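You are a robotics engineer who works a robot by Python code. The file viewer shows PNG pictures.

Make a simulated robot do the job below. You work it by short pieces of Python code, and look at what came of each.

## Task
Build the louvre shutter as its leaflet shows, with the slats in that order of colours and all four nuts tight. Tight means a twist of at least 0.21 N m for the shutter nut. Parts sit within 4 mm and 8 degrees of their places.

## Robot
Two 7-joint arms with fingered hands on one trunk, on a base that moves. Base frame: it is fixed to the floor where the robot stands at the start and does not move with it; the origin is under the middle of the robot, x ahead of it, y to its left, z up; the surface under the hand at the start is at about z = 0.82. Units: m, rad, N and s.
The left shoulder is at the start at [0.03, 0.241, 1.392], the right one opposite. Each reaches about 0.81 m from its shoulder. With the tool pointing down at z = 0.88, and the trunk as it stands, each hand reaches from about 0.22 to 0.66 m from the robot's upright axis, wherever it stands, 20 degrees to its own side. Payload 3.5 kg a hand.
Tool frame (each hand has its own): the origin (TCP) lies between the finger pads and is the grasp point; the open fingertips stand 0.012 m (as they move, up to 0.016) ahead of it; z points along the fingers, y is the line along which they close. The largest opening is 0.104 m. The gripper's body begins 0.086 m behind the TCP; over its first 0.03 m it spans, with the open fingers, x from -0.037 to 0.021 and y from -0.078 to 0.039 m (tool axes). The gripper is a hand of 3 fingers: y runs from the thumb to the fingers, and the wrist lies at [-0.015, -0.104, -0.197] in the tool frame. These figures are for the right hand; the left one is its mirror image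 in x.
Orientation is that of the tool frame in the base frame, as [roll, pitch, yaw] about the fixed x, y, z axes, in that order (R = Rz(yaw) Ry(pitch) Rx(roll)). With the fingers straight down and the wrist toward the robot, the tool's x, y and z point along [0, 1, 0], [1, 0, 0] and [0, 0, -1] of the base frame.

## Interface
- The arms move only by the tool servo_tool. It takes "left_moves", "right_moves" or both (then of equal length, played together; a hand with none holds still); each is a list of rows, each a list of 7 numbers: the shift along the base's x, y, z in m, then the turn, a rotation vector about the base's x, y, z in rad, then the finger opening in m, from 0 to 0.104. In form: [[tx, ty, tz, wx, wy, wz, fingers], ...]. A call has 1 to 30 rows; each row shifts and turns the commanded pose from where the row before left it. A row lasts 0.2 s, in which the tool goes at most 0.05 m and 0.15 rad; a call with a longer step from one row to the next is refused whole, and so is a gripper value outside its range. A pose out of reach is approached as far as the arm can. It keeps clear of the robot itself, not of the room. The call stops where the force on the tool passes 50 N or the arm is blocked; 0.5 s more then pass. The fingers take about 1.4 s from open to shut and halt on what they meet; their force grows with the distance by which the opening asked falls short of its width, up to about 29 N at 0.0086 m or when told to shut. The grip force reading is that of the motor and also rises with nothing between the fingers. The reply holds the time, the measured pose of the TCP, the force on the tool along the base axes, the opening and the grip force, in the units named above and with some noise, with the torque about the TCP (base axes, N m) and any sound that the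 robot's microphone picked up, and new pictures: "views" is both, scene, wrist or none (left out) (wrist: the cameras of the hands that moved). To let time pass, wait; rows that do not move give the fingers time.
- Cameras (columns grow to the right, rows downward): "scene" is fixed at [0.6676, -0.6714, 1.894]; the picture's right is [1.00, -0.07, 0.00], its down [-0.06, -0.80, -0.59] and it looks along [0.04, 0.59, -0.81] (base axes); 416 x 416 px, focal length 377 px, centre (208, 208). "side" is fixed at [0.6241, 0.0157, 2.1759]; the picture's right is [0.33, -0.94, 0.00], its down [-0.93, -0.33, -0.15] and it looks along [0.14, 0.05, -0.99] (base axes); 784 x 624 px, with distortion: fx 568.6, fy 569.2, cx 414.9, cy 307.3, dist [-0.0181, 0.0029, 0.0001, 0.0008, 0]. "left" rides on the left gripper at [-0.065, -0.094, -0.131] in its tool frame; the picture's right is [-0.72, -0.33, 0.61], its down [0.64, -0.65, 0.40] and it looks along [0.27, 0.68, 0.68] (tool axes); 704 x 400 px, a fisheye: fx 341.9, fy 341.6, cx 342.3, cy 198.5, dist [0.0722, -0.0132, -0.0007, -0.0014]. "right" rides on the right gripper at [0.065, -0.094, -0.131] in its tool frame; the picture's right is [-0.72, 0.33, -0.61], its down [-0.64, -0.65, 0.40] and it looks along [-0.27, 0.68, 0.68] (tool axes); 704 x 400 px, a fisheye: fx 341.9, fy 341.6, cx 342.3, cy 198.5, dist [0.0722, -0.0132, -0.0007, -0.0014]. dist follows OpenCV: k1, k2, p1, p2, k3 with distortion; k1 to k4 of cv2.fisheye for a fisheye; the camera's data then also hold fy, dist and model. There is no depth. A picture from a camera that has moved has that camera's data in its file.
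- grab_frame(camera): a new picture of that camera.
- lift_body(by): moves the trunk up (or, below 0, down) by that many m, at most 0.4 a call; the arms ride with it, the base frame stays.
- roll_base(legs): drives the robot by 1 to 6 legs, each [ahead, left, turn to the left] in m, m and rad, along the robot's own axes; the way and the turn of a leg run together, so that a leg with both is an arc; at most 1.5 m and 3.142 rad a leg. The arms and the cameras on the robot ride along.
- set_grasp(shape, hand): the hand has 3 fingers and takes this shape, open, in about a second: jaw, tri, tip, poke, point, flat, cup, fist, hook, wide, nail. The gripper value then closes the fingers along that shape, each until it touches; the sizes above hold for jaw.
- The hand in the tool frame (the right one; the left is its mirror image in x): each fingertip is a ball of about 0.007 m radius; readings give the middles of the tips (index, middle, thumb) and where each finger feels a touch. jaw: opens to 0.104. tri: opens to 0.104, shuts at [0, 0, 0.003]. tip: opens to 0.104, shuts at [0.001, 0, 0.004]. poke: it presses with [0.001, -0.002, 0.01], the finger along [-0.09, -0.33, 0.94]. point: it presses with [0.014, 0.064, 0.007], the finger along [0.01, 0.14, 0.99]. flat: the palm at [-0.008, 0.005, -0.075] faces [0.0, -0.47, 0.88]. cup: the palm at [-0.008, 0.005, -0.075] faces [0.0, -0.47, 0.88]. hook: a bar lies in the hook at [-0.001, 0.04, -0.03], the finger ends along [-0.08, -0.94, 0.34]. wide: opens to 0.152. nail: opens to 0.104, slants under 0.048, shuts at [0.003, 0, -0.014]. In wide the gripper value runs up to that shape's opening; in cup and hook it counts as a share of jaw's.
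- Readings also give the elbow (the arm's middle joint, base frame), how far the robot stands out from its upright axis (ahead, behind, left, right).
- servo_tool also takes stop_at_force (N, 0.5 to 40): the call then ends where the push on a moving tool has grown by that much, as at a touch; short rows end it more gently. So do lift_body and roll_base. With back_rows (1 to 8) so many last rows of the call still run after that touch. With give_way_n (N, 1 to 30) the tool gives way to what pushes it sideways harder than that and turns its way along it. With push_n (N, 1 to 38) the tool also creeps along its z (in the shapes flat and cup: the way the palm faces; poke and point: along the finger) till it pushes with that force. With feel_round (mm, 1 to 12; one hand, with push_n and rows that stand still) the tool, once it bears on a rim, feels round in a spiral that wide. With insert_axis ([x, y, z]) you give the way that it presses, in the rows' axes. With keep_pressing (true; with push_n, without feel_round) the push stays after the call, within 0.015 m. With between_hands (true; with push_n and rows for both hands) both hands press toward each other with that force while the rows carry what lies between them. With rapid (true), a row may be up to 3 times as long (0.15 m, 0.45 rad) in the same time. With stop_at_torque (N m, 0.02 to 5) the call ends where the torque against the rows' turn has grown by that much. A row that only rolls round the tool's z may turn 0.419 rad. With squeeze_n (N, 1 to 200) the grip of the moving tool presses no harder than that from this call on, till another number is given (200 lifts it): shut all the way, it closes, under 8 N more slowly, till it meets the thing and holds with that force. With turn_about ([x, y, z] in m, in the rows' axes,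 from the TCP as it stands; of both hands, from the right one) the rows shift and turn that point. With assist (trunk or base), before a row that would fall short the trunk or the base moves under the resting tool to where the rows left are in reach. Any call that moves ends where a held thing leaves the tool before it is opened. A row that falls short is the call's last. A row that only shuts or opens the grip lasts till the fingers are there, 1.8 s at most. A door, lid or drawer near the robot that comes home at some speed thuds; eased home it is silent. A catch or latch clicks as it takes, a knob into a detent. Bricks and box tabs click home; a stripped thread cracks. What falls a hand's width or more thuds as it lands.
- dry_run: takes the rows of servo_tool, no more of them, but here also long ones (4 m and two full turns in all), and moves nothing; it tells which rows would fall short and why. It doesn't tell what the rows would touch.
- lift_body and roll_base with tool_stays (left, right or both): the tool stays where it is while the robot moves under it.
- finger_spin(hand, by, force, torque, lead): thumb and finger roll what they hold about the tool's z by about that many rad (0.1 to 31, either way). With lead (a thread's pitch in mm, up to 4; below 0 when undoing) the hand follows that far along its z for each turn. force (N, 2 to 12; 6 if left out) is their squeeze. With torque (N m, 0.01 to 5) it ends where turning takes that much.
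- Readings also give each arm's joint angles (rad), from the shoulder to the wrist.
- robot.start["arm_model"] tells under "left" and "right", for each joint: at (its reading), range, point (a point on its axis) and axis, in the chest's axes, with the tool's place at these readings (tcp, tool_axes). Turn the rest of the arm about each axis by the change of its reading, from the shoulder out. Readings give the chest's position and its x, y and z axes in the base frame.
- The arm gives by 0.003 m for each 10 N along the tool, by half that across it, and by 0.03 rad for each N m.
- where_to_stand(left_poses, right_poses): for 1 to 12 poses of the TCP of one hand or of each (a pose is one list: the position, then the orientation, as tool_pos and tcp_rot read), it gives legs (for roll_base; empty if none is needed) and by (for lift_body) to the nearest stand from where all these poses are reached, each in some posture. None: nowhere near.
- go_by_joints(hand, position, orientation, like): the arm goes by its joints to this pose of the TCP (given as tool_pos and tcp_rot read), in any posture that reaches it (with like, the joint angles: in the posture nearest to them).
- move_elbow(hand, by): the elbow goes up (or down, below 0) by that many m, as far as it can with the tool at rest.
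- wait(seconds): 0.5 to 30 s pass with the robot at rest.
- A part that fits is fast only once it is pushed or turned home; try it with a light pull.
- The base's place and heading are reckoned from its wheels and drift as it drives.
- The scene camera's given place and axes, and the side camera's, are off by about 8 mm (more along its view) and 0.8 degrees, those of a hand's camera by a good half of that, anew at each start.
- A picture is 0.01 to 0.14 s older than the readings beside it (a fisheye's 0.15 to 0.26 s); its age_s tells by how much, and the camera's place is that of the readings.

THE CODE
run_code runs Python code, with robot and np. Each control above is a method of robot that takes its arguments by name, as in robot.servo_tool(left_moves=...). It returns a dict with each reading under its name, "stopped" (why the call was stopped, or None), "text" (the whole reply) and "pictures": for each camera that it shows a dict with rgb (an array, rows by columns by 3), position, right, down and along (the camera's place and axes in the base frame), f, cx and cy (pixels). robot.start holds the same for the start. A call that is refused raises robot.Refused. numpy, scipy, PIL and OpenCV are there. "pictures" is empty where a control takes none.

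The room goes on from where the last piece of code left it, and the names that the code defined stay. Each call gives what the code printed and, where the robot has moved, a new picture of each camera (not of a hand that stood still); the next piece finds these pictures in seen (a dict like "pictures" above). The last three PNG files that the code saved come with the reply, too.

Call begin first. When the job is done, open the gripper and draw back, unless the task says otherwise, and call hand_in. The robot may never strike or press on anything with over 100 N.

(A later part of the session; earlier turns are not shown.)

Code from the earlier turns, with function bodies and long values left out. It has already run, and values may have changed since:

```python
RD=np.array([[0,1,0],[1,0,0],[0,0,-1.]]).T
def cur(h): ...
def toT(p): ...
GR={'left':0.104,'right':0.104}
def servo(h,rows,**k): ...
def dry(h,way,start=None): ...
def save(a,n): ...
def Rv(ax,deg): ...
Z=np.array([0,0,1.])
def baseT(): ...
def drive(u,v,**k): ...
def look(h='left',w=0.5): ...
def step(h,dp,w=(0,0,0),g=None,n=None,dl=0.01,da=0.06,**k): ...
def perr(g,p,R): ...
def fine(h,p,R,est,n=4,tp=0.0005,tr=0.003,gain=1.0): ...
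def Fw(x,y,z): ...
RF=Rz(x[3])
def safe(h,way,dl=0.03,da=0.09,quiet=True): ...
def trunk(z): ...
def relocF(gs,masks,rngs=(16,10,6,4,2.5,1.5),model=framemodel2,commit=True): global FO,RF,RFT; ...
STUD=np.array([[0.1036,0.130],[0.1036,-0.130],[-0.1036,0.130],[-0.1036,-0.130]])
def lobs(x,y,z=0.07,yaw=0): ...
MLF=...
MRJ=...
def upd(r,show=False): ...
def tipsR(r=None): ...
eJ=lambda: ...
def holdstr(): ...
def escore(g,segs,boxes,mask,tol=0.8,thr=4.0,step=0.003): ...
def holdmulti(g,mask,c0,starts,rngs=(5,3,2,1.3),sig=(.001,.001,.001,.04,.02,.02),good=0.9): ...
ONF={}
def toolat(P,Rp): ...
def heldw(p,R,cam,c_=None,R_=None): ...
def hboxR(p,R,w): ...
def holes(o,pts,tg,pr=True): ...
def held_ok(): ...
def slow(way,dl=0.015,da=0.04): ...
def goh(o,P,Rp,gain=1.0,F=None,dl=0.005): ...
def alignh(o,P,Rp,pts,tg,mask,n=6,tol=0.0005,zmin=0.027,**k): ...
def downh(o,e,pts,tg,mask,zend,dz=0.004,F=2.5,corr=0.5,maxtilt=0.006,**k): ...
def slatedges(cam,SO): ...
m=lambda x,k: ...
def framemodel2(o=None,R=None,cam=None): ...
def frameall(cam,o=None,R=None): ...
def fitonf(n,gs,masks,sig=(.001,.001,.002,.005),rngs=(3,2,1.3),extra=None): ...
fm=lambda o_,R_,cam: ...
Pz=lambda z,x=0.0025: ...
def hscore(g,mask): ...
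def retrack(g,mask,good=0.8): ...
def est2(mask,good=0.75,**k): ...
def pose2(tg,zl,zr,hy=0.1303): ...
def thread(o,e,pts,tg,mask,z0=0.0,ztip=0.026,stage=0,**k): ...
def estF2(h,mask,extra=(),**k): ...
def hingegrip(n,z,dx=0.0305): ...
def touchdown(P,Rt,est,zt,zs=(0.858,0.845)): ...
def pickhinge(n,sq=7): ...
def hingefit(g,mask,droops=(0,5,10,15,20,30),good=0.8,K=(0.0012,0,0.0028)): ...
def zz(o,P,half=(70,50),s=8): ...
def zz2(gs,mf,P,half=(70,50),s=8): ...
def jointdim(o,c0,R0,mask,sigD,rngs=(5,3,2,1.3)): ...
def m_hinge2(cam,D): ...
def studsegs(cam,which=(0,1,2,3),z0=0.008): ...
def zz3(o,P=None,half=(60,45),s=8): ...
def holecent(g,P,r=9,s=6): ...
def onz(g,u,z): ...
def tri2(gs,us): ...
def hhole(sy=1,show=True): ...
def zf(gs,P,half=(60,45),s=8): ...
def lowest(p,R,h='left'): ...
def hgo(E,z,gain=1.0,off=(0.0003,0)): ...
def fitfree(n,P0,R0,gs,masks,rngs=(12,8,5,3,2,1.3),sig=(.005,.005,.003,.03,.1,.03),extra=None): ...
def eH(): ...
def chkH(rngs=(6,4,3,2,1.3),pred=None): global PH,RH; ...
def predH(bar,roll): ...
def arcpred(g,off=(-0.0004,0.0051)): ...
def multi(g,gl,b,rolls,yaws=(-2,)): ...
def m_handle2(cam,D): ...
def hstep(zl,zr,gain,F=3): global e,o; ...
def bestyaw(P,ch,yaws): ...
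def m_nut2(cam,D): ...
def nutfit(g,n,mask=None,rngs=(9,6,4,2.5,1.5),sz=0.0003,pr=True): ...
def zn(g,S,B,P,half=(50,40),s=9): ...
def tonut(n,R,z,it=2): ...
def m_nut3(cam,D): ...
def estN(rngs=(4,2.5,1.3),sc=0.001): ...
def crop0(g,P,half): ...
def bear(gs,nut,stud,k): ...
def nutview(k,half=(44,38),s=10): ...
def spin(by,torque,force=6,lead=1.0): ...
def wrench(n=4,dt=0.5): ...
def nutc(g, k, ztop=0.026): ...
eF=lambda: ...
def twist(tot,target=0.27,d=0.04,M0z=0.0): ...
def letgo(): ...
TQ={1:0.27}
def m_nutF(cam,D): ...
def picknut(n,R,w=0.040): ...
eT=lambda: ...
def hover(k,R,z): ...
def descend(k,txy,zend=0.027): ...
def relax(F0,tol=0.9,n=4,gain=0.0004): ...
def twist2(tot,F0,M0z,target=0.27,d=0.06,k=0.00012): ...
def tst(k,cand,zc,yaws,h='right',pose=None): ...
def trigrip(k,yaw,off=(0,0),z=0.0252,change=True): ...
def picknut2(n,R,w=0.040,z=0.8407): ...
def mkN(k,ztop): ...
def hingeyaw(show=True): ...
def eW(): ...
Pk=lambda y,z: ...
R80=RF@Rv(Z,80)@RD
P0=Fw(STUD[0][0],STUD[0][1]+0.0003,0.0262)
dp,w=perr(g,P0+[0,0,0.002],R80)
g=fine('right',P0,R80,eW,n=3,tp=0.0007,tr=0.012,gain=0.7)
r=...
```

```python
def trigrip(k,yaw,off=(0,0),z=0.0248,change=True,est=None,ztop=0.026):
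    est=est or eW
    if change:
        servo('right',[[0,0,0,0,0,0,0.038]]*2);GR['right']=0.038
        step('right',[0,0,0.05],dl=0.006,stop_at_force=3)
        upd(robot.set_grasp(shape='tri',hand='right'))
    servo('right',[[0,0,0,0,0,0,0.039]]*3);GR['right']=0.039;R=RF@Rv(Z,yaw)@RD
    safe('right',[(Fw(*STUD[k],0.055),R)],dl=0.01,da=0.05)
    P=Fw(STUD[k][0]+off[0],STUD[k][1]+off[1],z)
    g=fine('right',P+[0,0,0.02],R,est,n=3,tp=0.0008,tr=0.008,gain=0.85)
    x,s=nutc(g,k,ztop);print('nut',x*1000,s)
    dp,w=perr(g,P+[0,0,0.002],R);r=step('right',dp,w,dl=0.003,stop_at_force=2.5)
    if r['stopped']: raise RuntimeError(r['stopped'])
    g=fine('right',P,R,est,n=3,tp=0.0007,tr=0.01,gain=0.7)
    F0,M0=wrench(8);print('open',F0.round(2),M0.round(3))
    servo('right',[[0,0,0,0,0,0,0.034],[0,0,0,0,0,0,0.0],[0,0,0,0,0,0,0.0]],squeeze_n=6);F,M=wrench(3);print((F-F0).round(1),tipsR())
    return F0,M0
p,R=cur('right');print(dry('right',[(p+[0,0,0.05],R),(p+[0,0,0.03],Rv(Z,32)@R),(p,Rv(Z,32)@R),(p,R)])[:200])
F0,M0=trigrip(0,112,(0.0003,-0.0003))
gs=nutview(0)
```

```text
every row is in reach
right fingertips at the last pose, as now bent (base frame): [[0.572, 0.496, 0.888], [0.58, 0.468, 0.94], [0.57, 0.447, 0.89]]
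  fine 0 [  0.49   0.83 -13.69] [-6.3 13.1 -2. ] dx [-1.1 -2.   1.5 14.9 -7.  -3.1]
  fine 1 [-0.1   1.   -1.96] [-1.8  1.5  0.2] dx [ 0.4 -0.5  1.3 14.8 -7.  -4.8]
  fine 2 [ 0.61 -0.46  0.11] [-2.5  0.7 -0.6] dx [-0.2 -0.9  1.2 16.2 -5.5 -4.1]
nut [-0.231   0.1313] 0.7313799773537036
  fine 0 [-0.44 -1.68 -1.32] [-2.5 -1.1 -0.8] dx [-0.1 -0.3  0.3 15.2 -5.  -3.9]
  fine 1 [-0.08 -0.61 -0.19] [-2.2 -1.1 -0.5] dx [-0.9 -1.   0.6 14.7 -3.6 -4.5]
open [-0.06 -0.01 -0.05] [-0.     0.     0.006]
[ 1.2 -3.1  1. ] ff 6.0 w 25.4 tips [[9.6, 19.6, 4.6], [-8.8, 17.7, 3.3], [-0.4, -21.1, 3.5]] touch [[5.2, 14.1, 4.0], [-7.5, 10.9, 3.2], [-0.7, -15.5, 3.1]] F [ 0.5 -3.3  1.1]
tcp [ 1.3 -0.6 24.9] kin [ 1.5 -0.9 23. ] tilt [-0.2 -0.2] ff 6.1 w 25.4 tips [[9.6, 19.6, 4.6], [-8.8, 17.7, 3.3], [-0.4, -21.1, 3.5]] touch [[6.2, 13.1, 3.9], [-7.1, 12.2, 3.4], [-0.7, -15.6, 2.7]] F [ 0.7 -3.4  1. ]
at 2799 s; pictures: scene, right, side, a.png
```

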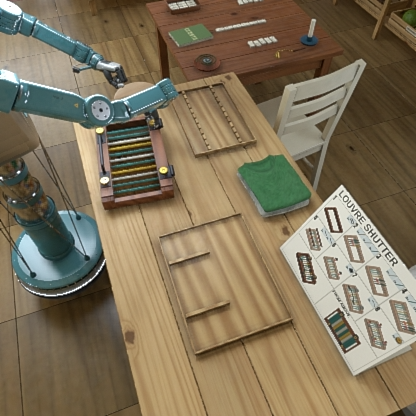

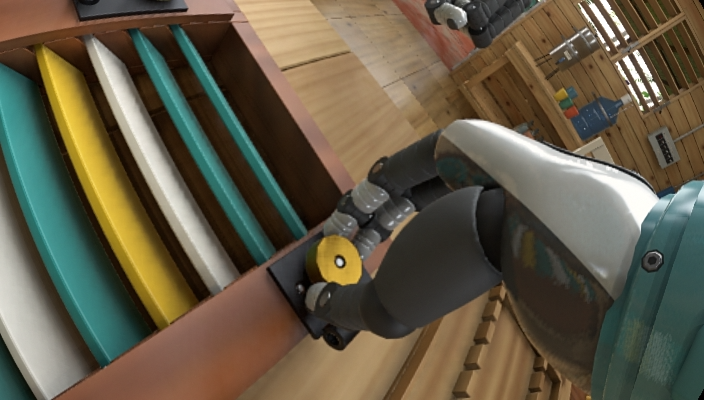

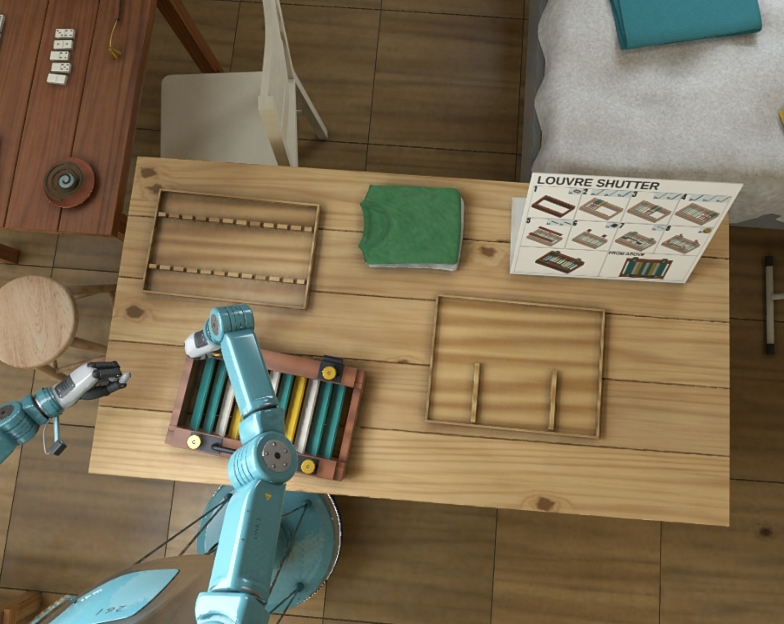

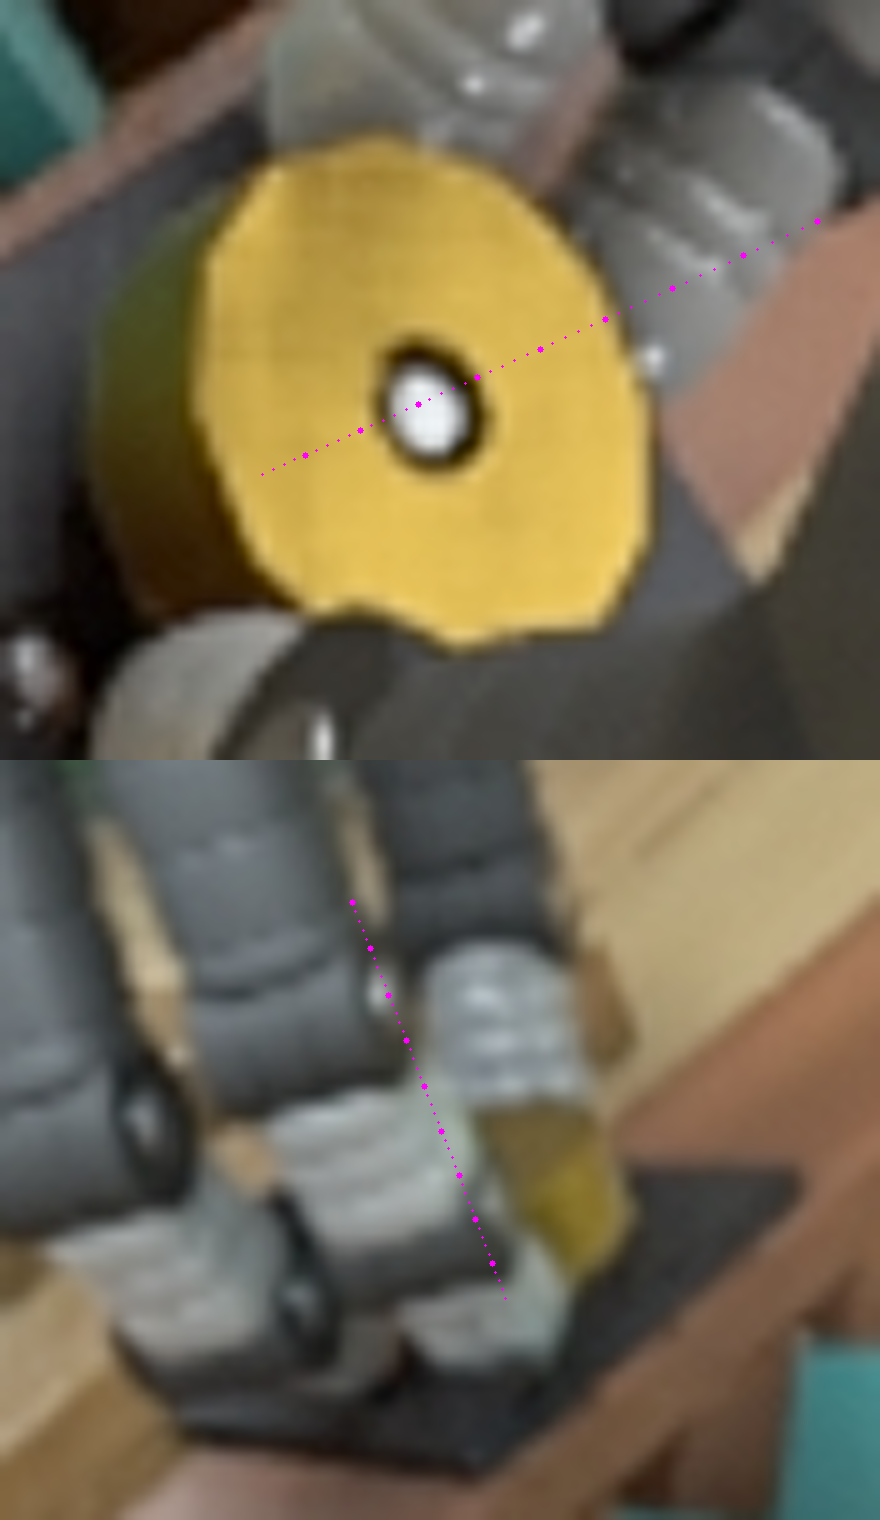

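```python
def relaxy(F0,n=3,tol=1.0):
    for i in range(n):
        F,M=wrench(2);F=F-F0;y=RF.T@cur('right')[1][:,1];f=F@y;print('   F',F.round(1),'along y %.1f'%f)
        if abs(f)<tol: break
        servo('right',[list(RF@(y*np.clip(f*0.00035,-0.001,0.001)))+[0,0,0,0.0]])
relaxy(F0)
for sq in (14,27):
    servo('right',[[0,0,0,0,0,0,0.0]]*2,squeeze_n=sq);F,M=wrench(3);print(sq,(F-F0).round(1),(M-M0).round(3),tipsR())
    if np.linalg.norm((F-F0)[:2])>3.5: raise RuntimeError('side')
out=twist2(0.54,F0,M0[2],target=0.275,k=0)
letgo();hingeyaw()
```

```text
F [ 0.9 -3.3  1.2] along y -3.4
   F [-0.1 -3.   0.8] along y -2.7
   F [ 0.1 -1.5  0.1] along y -1.4
14 [-2.  -1.4  0.1] [ 0.012  0.012 -0.003] ff 13.9 w 23.9 tips [[8.8, 19.5, 4.0], [-8.4, 17.5, 3.6], [-0.7, -19.4, 3.2]] touch [[5.1, 13.8, 3.2], [-8.8, 12.0, 2.7], [-0.1, -14.3, 2.7]] F [-2.4 -0.9  0.4]
27 [-2.  -1.4  0.3] [ 0.016  0.022 -0.04 ] ff 27.0 w 20.3 tips [[9.7, 18.1, 4.4], [-8.3, 17.4, 2.7], [-0.1, -18.3, 2.8]] touch [[7.2, 13.6, 3.7], [-6.8, 13.2, 3.2], [-0.3, -13.4, 2.9]] F [-1.9 -1.2  0.1]
  0.06 Mz 0.017 F [-1.  -0.4  0.1] ff 27 w 20.3 [[7.4, 14.0, 4.9], [-6.8, 14.3, 3.2], [-1.1, -13.9, 1.8]] 
  0.12 Mz 0.107 F [-0.6  0.4  0.1] ff 27 w 19.9 [[7.5, 14.3, 3.6], [-6.0, 13.8, 2.9], [-0.3, -12.9, 3.2]] 
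  0.18 Mz 0.160 F [-2.4 -1.   0.1] ff 27 w 20.3 [[7.6, 13.9, 3.8], [-6.1, 14.5, 2.7], [0.6, -12.7, 3.4]] 
  0.24 Mz 0.164 F [-2.5 -2.2  0.4] ff 27 w 20.3 [[6.7, 14.6, 3.7], [-5.7, 14.2, 3.1], [-0.2, -14.0, 2.7]] 
  0.30 Mz 0.157 F [-2.2  0.6  0. ] ff 28 w 19.9 [[7.1, 13.3, 4.4], [-5.5, 13.4, 2.3], [1.9, -13.4, 2.6]] 
  0.36 Mz 0.160 F [-3.5  0.4 -0. ] ff 27 w 19.8 [[7.4, 14.2, 4.7], [-5.0, 13.5, 2.6], [1.2, -13.0, 3.0]] 
  0.42 Mz 0.177 F [-3.3  0.1 -0.1] ff 27 w 19.8 [[6.5, 13.5, 3.5], [-5.1, 14.3, 3.6], [0.8, -12.5, 2.2]] 
  0.48 Mz 0.170 F [-3.2 -0.1  0.1] ff 27 w 19.7 [[7.2, 14.0, 3.6], [-4.9, 14.7, 2.3], [-0.8, -13.3, 3.4]] 
  0.54 Mz 0.207 F [-2.6  0.1 -0. ] ff 27 w 19.7 [[8.2, 13.5, 4.3], [-4.5, 15.4, 2.6], [1.8, -12.8, 2.0]] 
unloaded [0.039 0.031 0.16 ] [-0.5  0.4 -0.1]
ff 0.0 w 40.3 tips [[8.8, 26.2, 4.0], [-8.5, 27.1, 3.6], [-0.2, -28.0, 2.8]] touch None F [-0.   0.2  0. ]
efit n 2539 med px 0.29 inl 0.74
  on frame H1 [103.85 129.76   7.48] yaw,roll,pitch [-0.22  0.31  1.38] [-0.8 -1.5  0.7 14.4 -5.6 -2.5  0.9  0.1 -0.5 -2.9  2.4  2.6]
at 2833 s; pictures: scene, right, side, b.png
```

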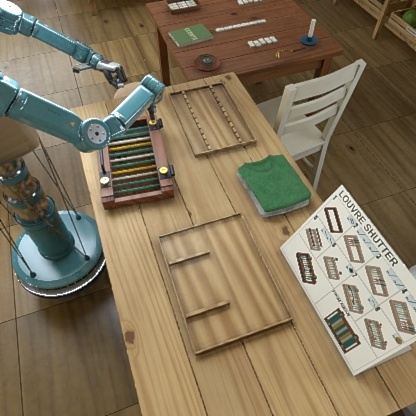

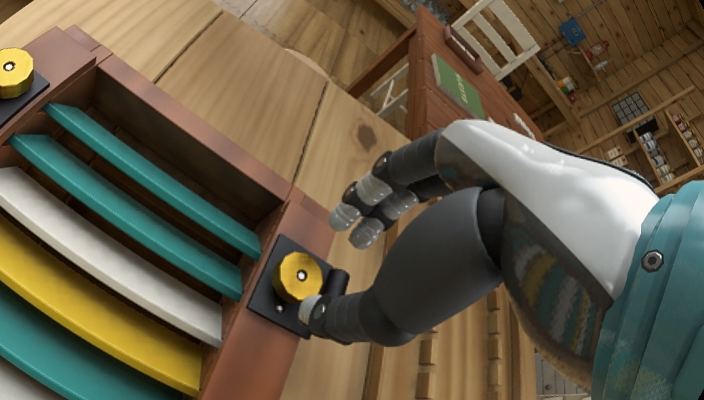

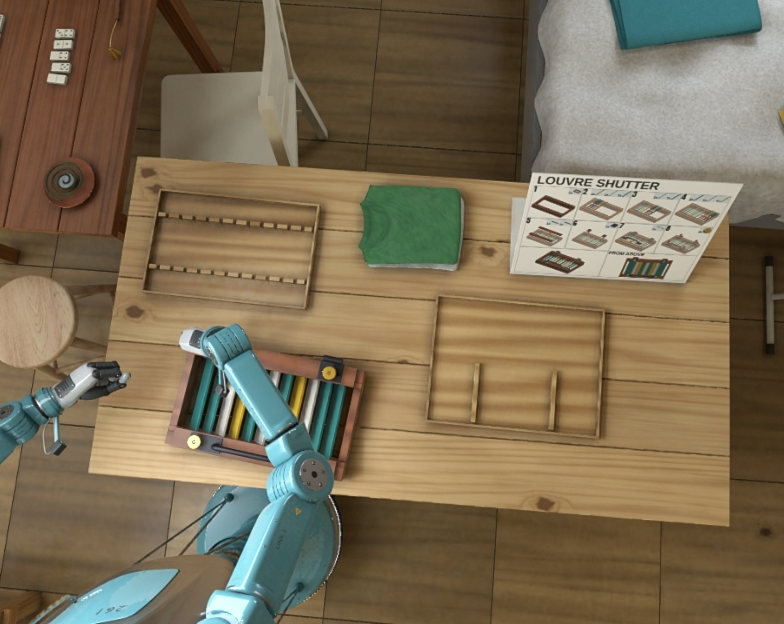

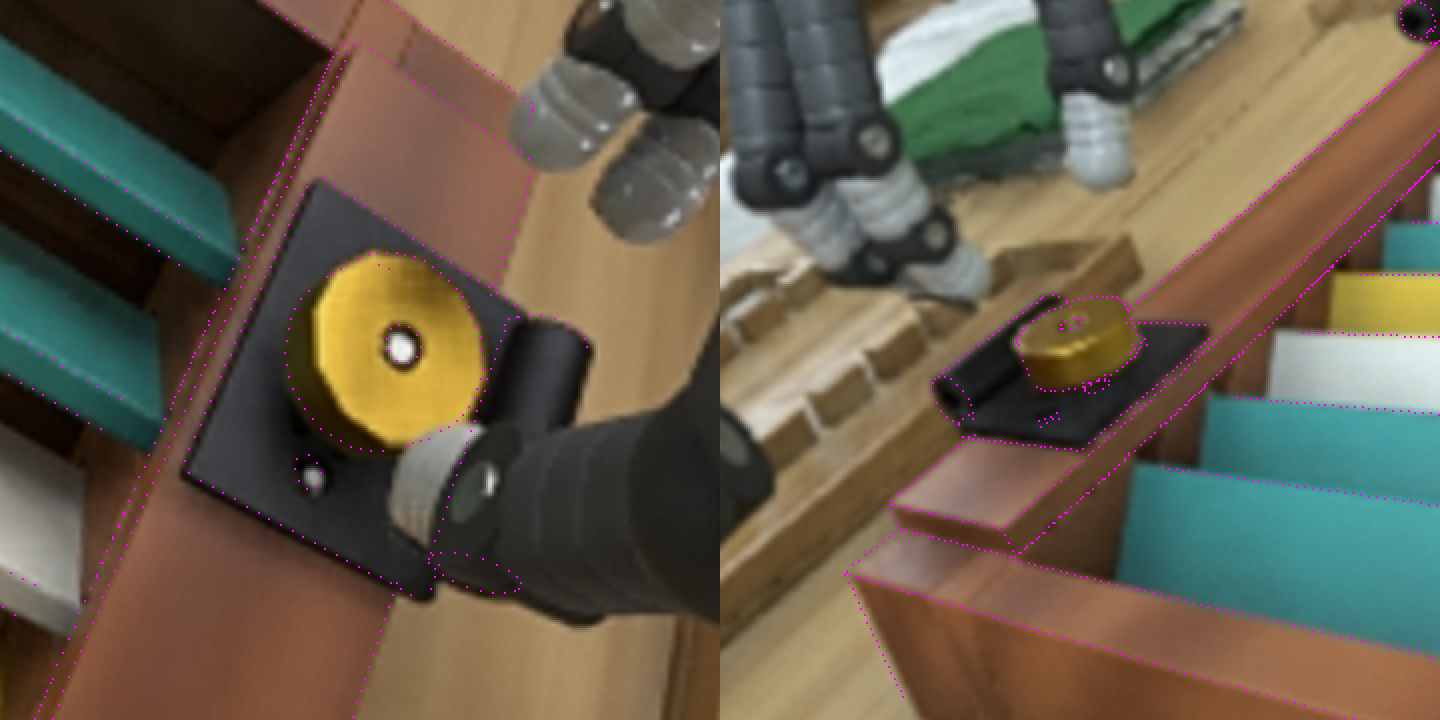

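```python
def stroke(k,yaw,off,tot,target=0.275,**kw):
    F0,M0=trigrip(k,yaw,off,change=False,**kw);relaxy(F0)
    for sq in (14,27):
        servo('right',[[0,0,0,0,0,0,0.0]]*2,squeeze_n=sq);F,M=wrench(3);print(sq,(F-F0).round(1),(M-M0).round(3),tipsR())
        if np.linalg.norm((F-F0)[:2])>3.5: letgo();raise RuntimeError('side')
    out=twist2(tot,F0,M0[2],target=target,k=0)
    F,M=wrench(4);print('held',(M-M0).round(3),(F-F0).round(1));letgo();return out
out=stroke(0,113,(0.0008,-0.0010),0.54);hingeyaw()
```

```text
fine 0 [  2.52  -0.6  -11.24] [-13.8   7.4   4.6] dx [-1.1 -1.8  0.7 15.1 -6.7 -4.4]
  fine 1 [-0.52 -0.75 -1.37] [-1.5 -0.7 -4. ] dx [-0.5 -1.2  1.  14.2 -4.6 -4.1]
  fine 2 [0.62 0.35 0.43] [-1.3 -1.3  5.3] dx [ 0.2 -1.7  0.8 15.5 -4.9 -3.8]
  fine 3 [-0.24  0.56 -1.71] [-1.4 -0.6 -3.9] dx [-1.  -0.5  1.2 14.6 -4.3 -2.7]
nut [-0.3299  0.0405] 0.6307599254547572
  fine 0 [ 2.53 -0.05  0.48] [0.7 2.1 0.8] dx [-0.4 -1.   0.4 14.7 -4.  -2.4]
  fine 1 [-0.31  0.11 -0.38] [0.9 1.8 0.9] dx [ 0.2 -0.7  1.  15.6 -3.4 -2.6]
open [ 0.11  0.24 -0.03] [ 0.004 -0.009 -0.002]
[ 0.4  1.  -0.1] ff 4.5 w 22.6 tips [[8.6, 18.2, 3.6], [-9.3, 16.8, 3.4], [-0.9, -20.3, 3.3]] touch [[8.0, 12.9, 3.2], [-6.2, 11.5, 3.9], [1.4, -13.9, 2.8]] F [ 0.6  1.2 -0.1]
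   F [0.6 0.9 0.1] along y 0.6
14 [1.3 0.8 0.5] [0.018 0.02  0.019] ff 9.9 w 19.9 tips [[7.7, 18.2, 3.5], [-8.9, 16.2, 3.7], [0.4, -18.6, 2.8]] touch [[7.4, 12.7, 4.3], [-6.1, 11.7, 3.5], [1.1, -13.8, 2.6]] F [1.5 0.9 0.2]
27 [2.7 1.9 0.1] [ 0.039  0.001 -0.071] ff 27.2 w 16.4 tips [[10.3, 17.3, 4.1], [-8.4, 15.3, 3.9], [1.2, -18.0, 2.8]] touch [[9.1, 13.7, 4.6], [-4.3, 11.5, 4.6], [1.0, -14.4, 3.1]] F [ 4.   1.9 -0.2]
  0.06 Mz 0.049 F [3.6 0.3 0.2] ff 27 w 16.0 [[9.3, 13.4, 3.7], [-5.1, 11.4, 3.9], [1.6, -13.0, 2.8]] 
  0.12 Mz 0.186 F [ 2.4 -0.   0. ] ff 27 w 16.1 [[7.4, 12.5, 4.6], [-5.5, 11.2, 3.7], [1.0, -13.9, 3.1]] 
  0.18 Mz 0.176 F [ 2.6 -0.3 -0.8] ff 27 w 15.5 [[8.0, 13.4, 3.9], [-5.7, 10.6, 4.3], [1.4, -14.8, 2.7]] 
  0.24 Mz 0.259 F [ 1.8 -1.9  0.1] ff 27 w 14.9 [[7.9, 12.9, 4.6], [-5.5, 11.5, 3.7], [2.4, -14.1, 3.1]] 
  0.30 Mz 0.239 F [ 4.3 -2.1  0. ] ff 27 w 14.9 [[7.7, 12.9, 3.3], [-6.6, 10.8, 3.9], [2.3, -13.8, 2.4]] 
held [0.028 0.005 0.227] [ 4.3 -1.9 -0.1]
unloaded [ 0.06  -0.002  0.08 ] [ 4.2 -1.5  0.1]
ff 0.1 w 41.0 tips [[9.0, 27.1, 4.5], [-8.8, 27.3, 3.9], [-0.2, -27.7, 2.5]] touch None F [ 0.4 -0.1 -0. ]
efit n 2685 med px 0.30 inl 0.74
  on frame H1 [104.03 129.89   7.51] yaw,roll,pitch [-0.4   0.25  1.17] [-0.6 -0.6  0.6 16.  -8.3 -4.2  1.5 -0.3 -1.1 -3.6  3.1  2.5]
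at 2878 s; pictures: scene, right, side, b.png
```

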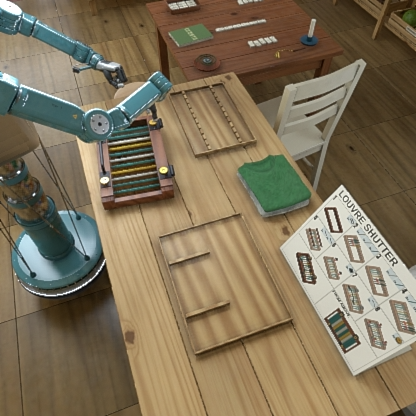

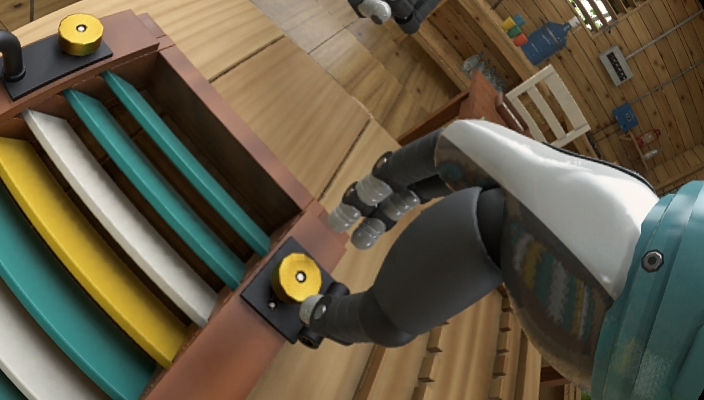

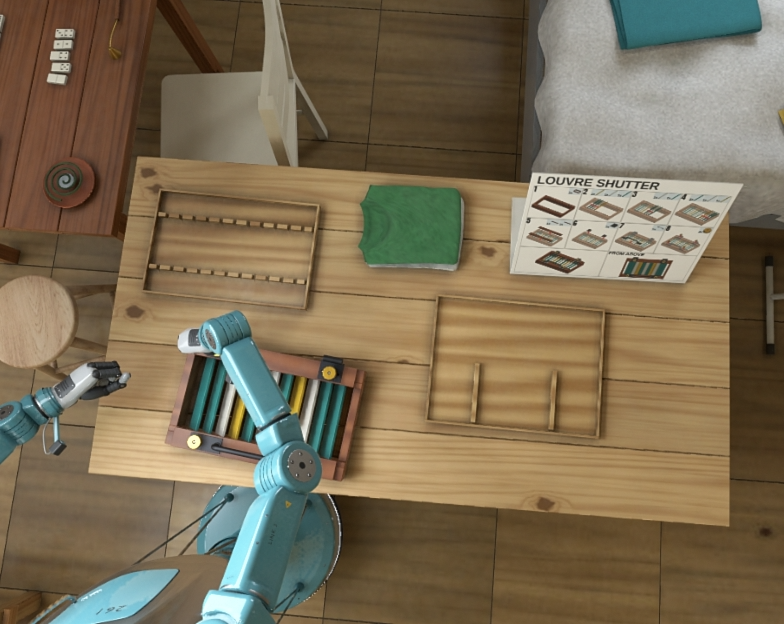

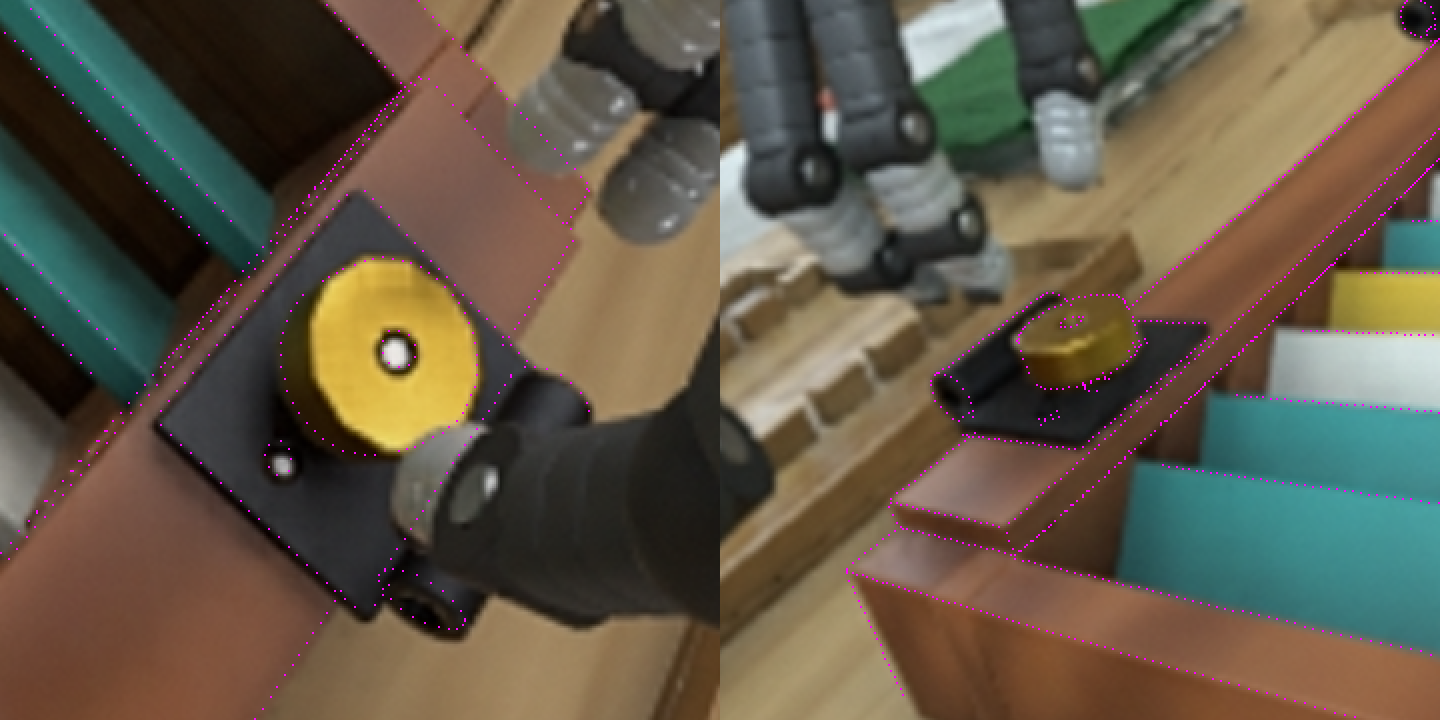

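```python
out=stroke(0,113,(0.0,-0.0010),0.54);hingeyaw()
```

```text
fine 0 [  2.72  -0.95 -10.81] [-15.6  11.    6.7] dx [-0.3 -1.7  1.5 17.  -7.8 -2.9]
  fine 1 [ 0.08 -0.85 -2.21] [-1.7 -4.  -1.6] dx [-0.3 -1.9  1.4 15.3 -6.7 -2.8]
  fine 2 [-0.26 -0.4   0.06] [ 1.2  3.2 -1.1] dx [ 0.3 -1.4  1.3 14.3 -6.7 -3. ]
nut [-0.1429  0.089 ] 0.7094916879289515
  fine 0 [ 0.07 -0.22  0.05] [ 1.2  1.4 -1.9] dx [-1.2 -2.4  1.2 14.4 -3.8 -3.7]
open [-0.06 -0.07 -0.  ] [ 0.005  0.013 -0.004]
[-0.9  0.3  0.4] ff 5.6 w 20.8 tips [[9.1, 17.6, 4.3], [-8.8, 18.2, 3.3], [0.8, -19.9, 2.9]] touch [[6.5, 13.9, 5.1], [-6.1, 13.4, 3.9], [0.9, -14.9, 3.0]] F [-1.3  0.2  0.2]
   F [-1.1  0.6  0. ] along y 1.0
14 [-0.2 -0.9 -0.2] [-0.011 -0.002  0.02 ] ff 13.5 w 19.9 tips [[10.4, 15.6, 3.8], [-9.2, 16.7, 2.6], [-0.2, -18.8, 3.5]] touch [[5.6, 13.8, 4.4], [-6.4, 13.3, 2.8], [0.1, -13.3, 2.4]] F [-0.2 -1.  -0.2]
27 [ 0.1 -1.  -0. ] [ 0.011  0.008 -0.01 ] ff 27.4 w 16.5 tips [[9.5, 16.5, 5.5], [-9.1, 15.7, 3.8], [-0.2, -18.8, 3.5]] touch [[6.4, 14.2, 4.8], [-5.9, 12.2, 3.8], [0.5, -13.8, 3.3]] F [-0.3 -1.  -0.1]
  0.06 Mz 0.074 F [-0.2 -0.5 -0.1] ff 27 w 15.2 [[8.9, 11.9, 4.1], [-5.4, 12.4, 4.2], [-0.1, -14.2, 3.1]] 
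  0.12 Mz 0.160 F [-1.1 -2.2 -0.1] ff 27 w 15.1 [[5.9, 12.9, 3.7], [-6.8, 12.4, 3.0], [0.2, -15.2, 3.4]] 
  0.18 Mz 0.254 F [-2.2 -1.1 -0.1] ff 27 w 14.7 [[7.1, 12.9, 5.1], [-6.4, 12.2, 3.5], [1.6, -13.1, 2.6]] 
  0.24 Mz 0.244 F [-0.6 -0.5 -0.3] ff 27 w 15.3 [[6.8, 12.7, 4.8], [-6.3, 11.7, 4.0], [0.4, -14.4, 2.8]] 
  0.30 Mz 0.270 F [-1.  -2.2  0.2] ff 27 w 15.3 [[6.6, 12.5, 3.5], [-7.2, 12.0, 4.8], [0.5, -14.5, 2.6]] 
  0.36 Mz 0.264 F [-0.3  0.1 -0.1] ff 27 w 15.3 [[7.3, 13.2, 3.6], [-7.7, 12.8, 3.8], [0.0, -14.6, 3.3]] 
  0.42 Mz 0.284 F [-2.1  0.8 -0.1] ff 27 w 15.3 [[6.9, 13.0, 4.3], [-6.4, 12.7, 4.1], [-0.3, -13.2, 4.0]] 
held [0.01  0.008 0.266] [-2.4  0.7 -0.4]
unloaded [0.019 0.033 0.265] [-3.1 -0.1 -0.7]
ff 0.0 w 40.0 tips [[8.5, 27.2, 3.9], [-8.9, 26.5, 3.9], [-0.3, -28.1, 2.3]] touch None F [-1.1  0.1 -0.8]
efit n 2620 med px 0.30 inl 0.74
  on frame H1 [103.97 129.74   7.43] yaw,roll,pitch [-0.38  0.21  1.2 ] [-0.8 -1.2  0.8 18.9 -7.9 -2.8  1.6 -0.4 -1.2 -3.5  3.4  2.8]
at 2921 s; pictures: scene, right, side, b.png
```

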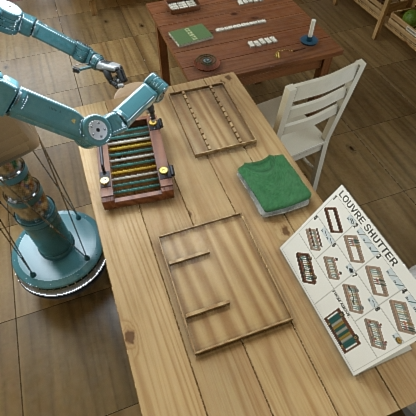

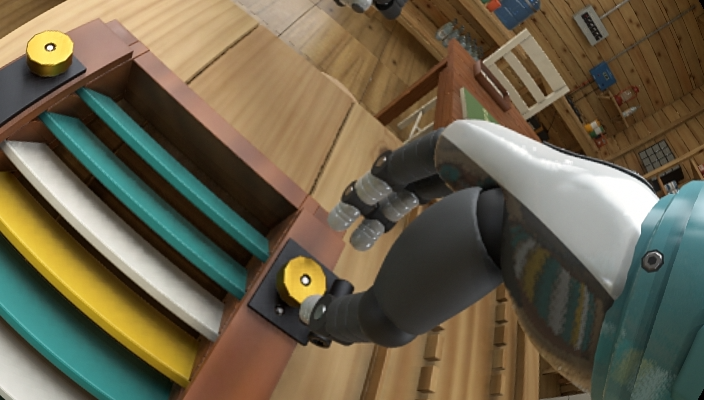

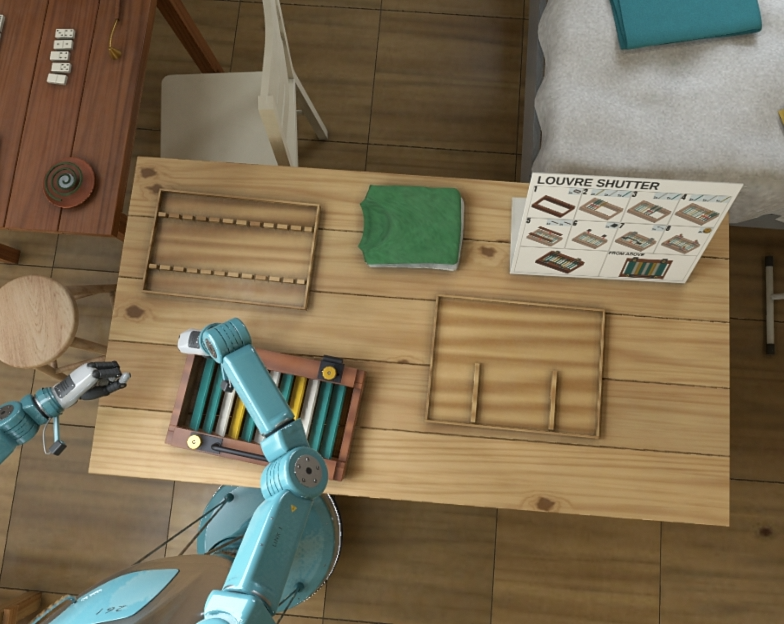

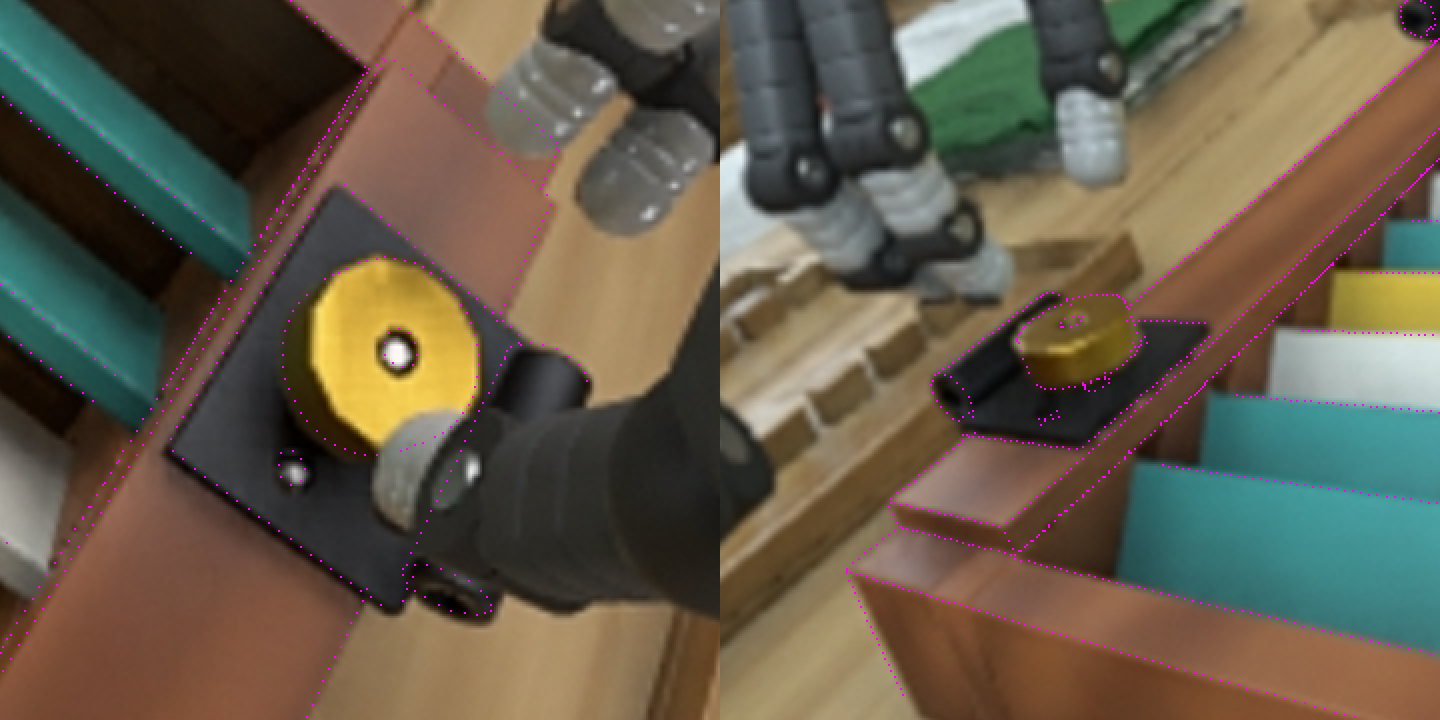

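```python
TQ[0]=0.27
safe('right',[(Fw(*STUD[0],0.10),cur('right')[1]),(Fw(0.06,0.0,0.135),RF@Rv(Z,55)@RD)],dl=0.02,da=0.08)
safe('left',[lobs(-0.04,0.31,0.10),lobs(-0.09,0.32,0.19)],dl=0.02)
b=baseT();print(b)
for cand in [(0.07,0.12),(0.08,0.08)]:
    print(cand,'st3',tst(3,cand,1.345,(25,25,0)));print('      st1',tst(1,cand,1.345,(110,110,82)))
trunk(1.345);drive(0.07,0.11)
print(baseT(),toT(cur('right')[0]),toT(cur('left')[0]))
safe('right',[(Fw(0.0,-0.13,0.13),RF@Rv(Z,20)@RD)],dl=0.02,da=0.08)
safe('left',[lobs(-0.06,0.16,0.15),lobs(-0.06,0.16,0.12)],dl=0.02)
g=look('right');gl=look('left')
ims=relocF([g,gl],[MRJ,MLF],model=fm,rngs=(10,7,5,3,2,1.5),commit=False)
save(np.vstack(ims),'a.png')
```

```text
[ 0.1052  0.3181 19.4348]
(0.07, 0.12) st3 every row is in reach
      st1 every row is in reach
(0.08, 0.08) st3 every row is in reach
      st1 every row is in reach
chest [0.0308, 0.3438, 1.3441]
base [ 0.0677  0.1093 18.7472]
[ 0.0677  0.1093 18.7472] [ 0.5729 -0.0304  1.0126] [0.4735 0.3098 1.0664]
efit n 3251 med px 0.40 inl 0.70
[-2.98 -3.05  0.21] -0.324 [[ 0.4 -1.2  0.1  4.4 13.1  2.1]
 [-0.4  1.3 -0.2 -3.6  6.  -1.9]]
at 2935 s; pictures: scene, right, left, side, a.png
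```

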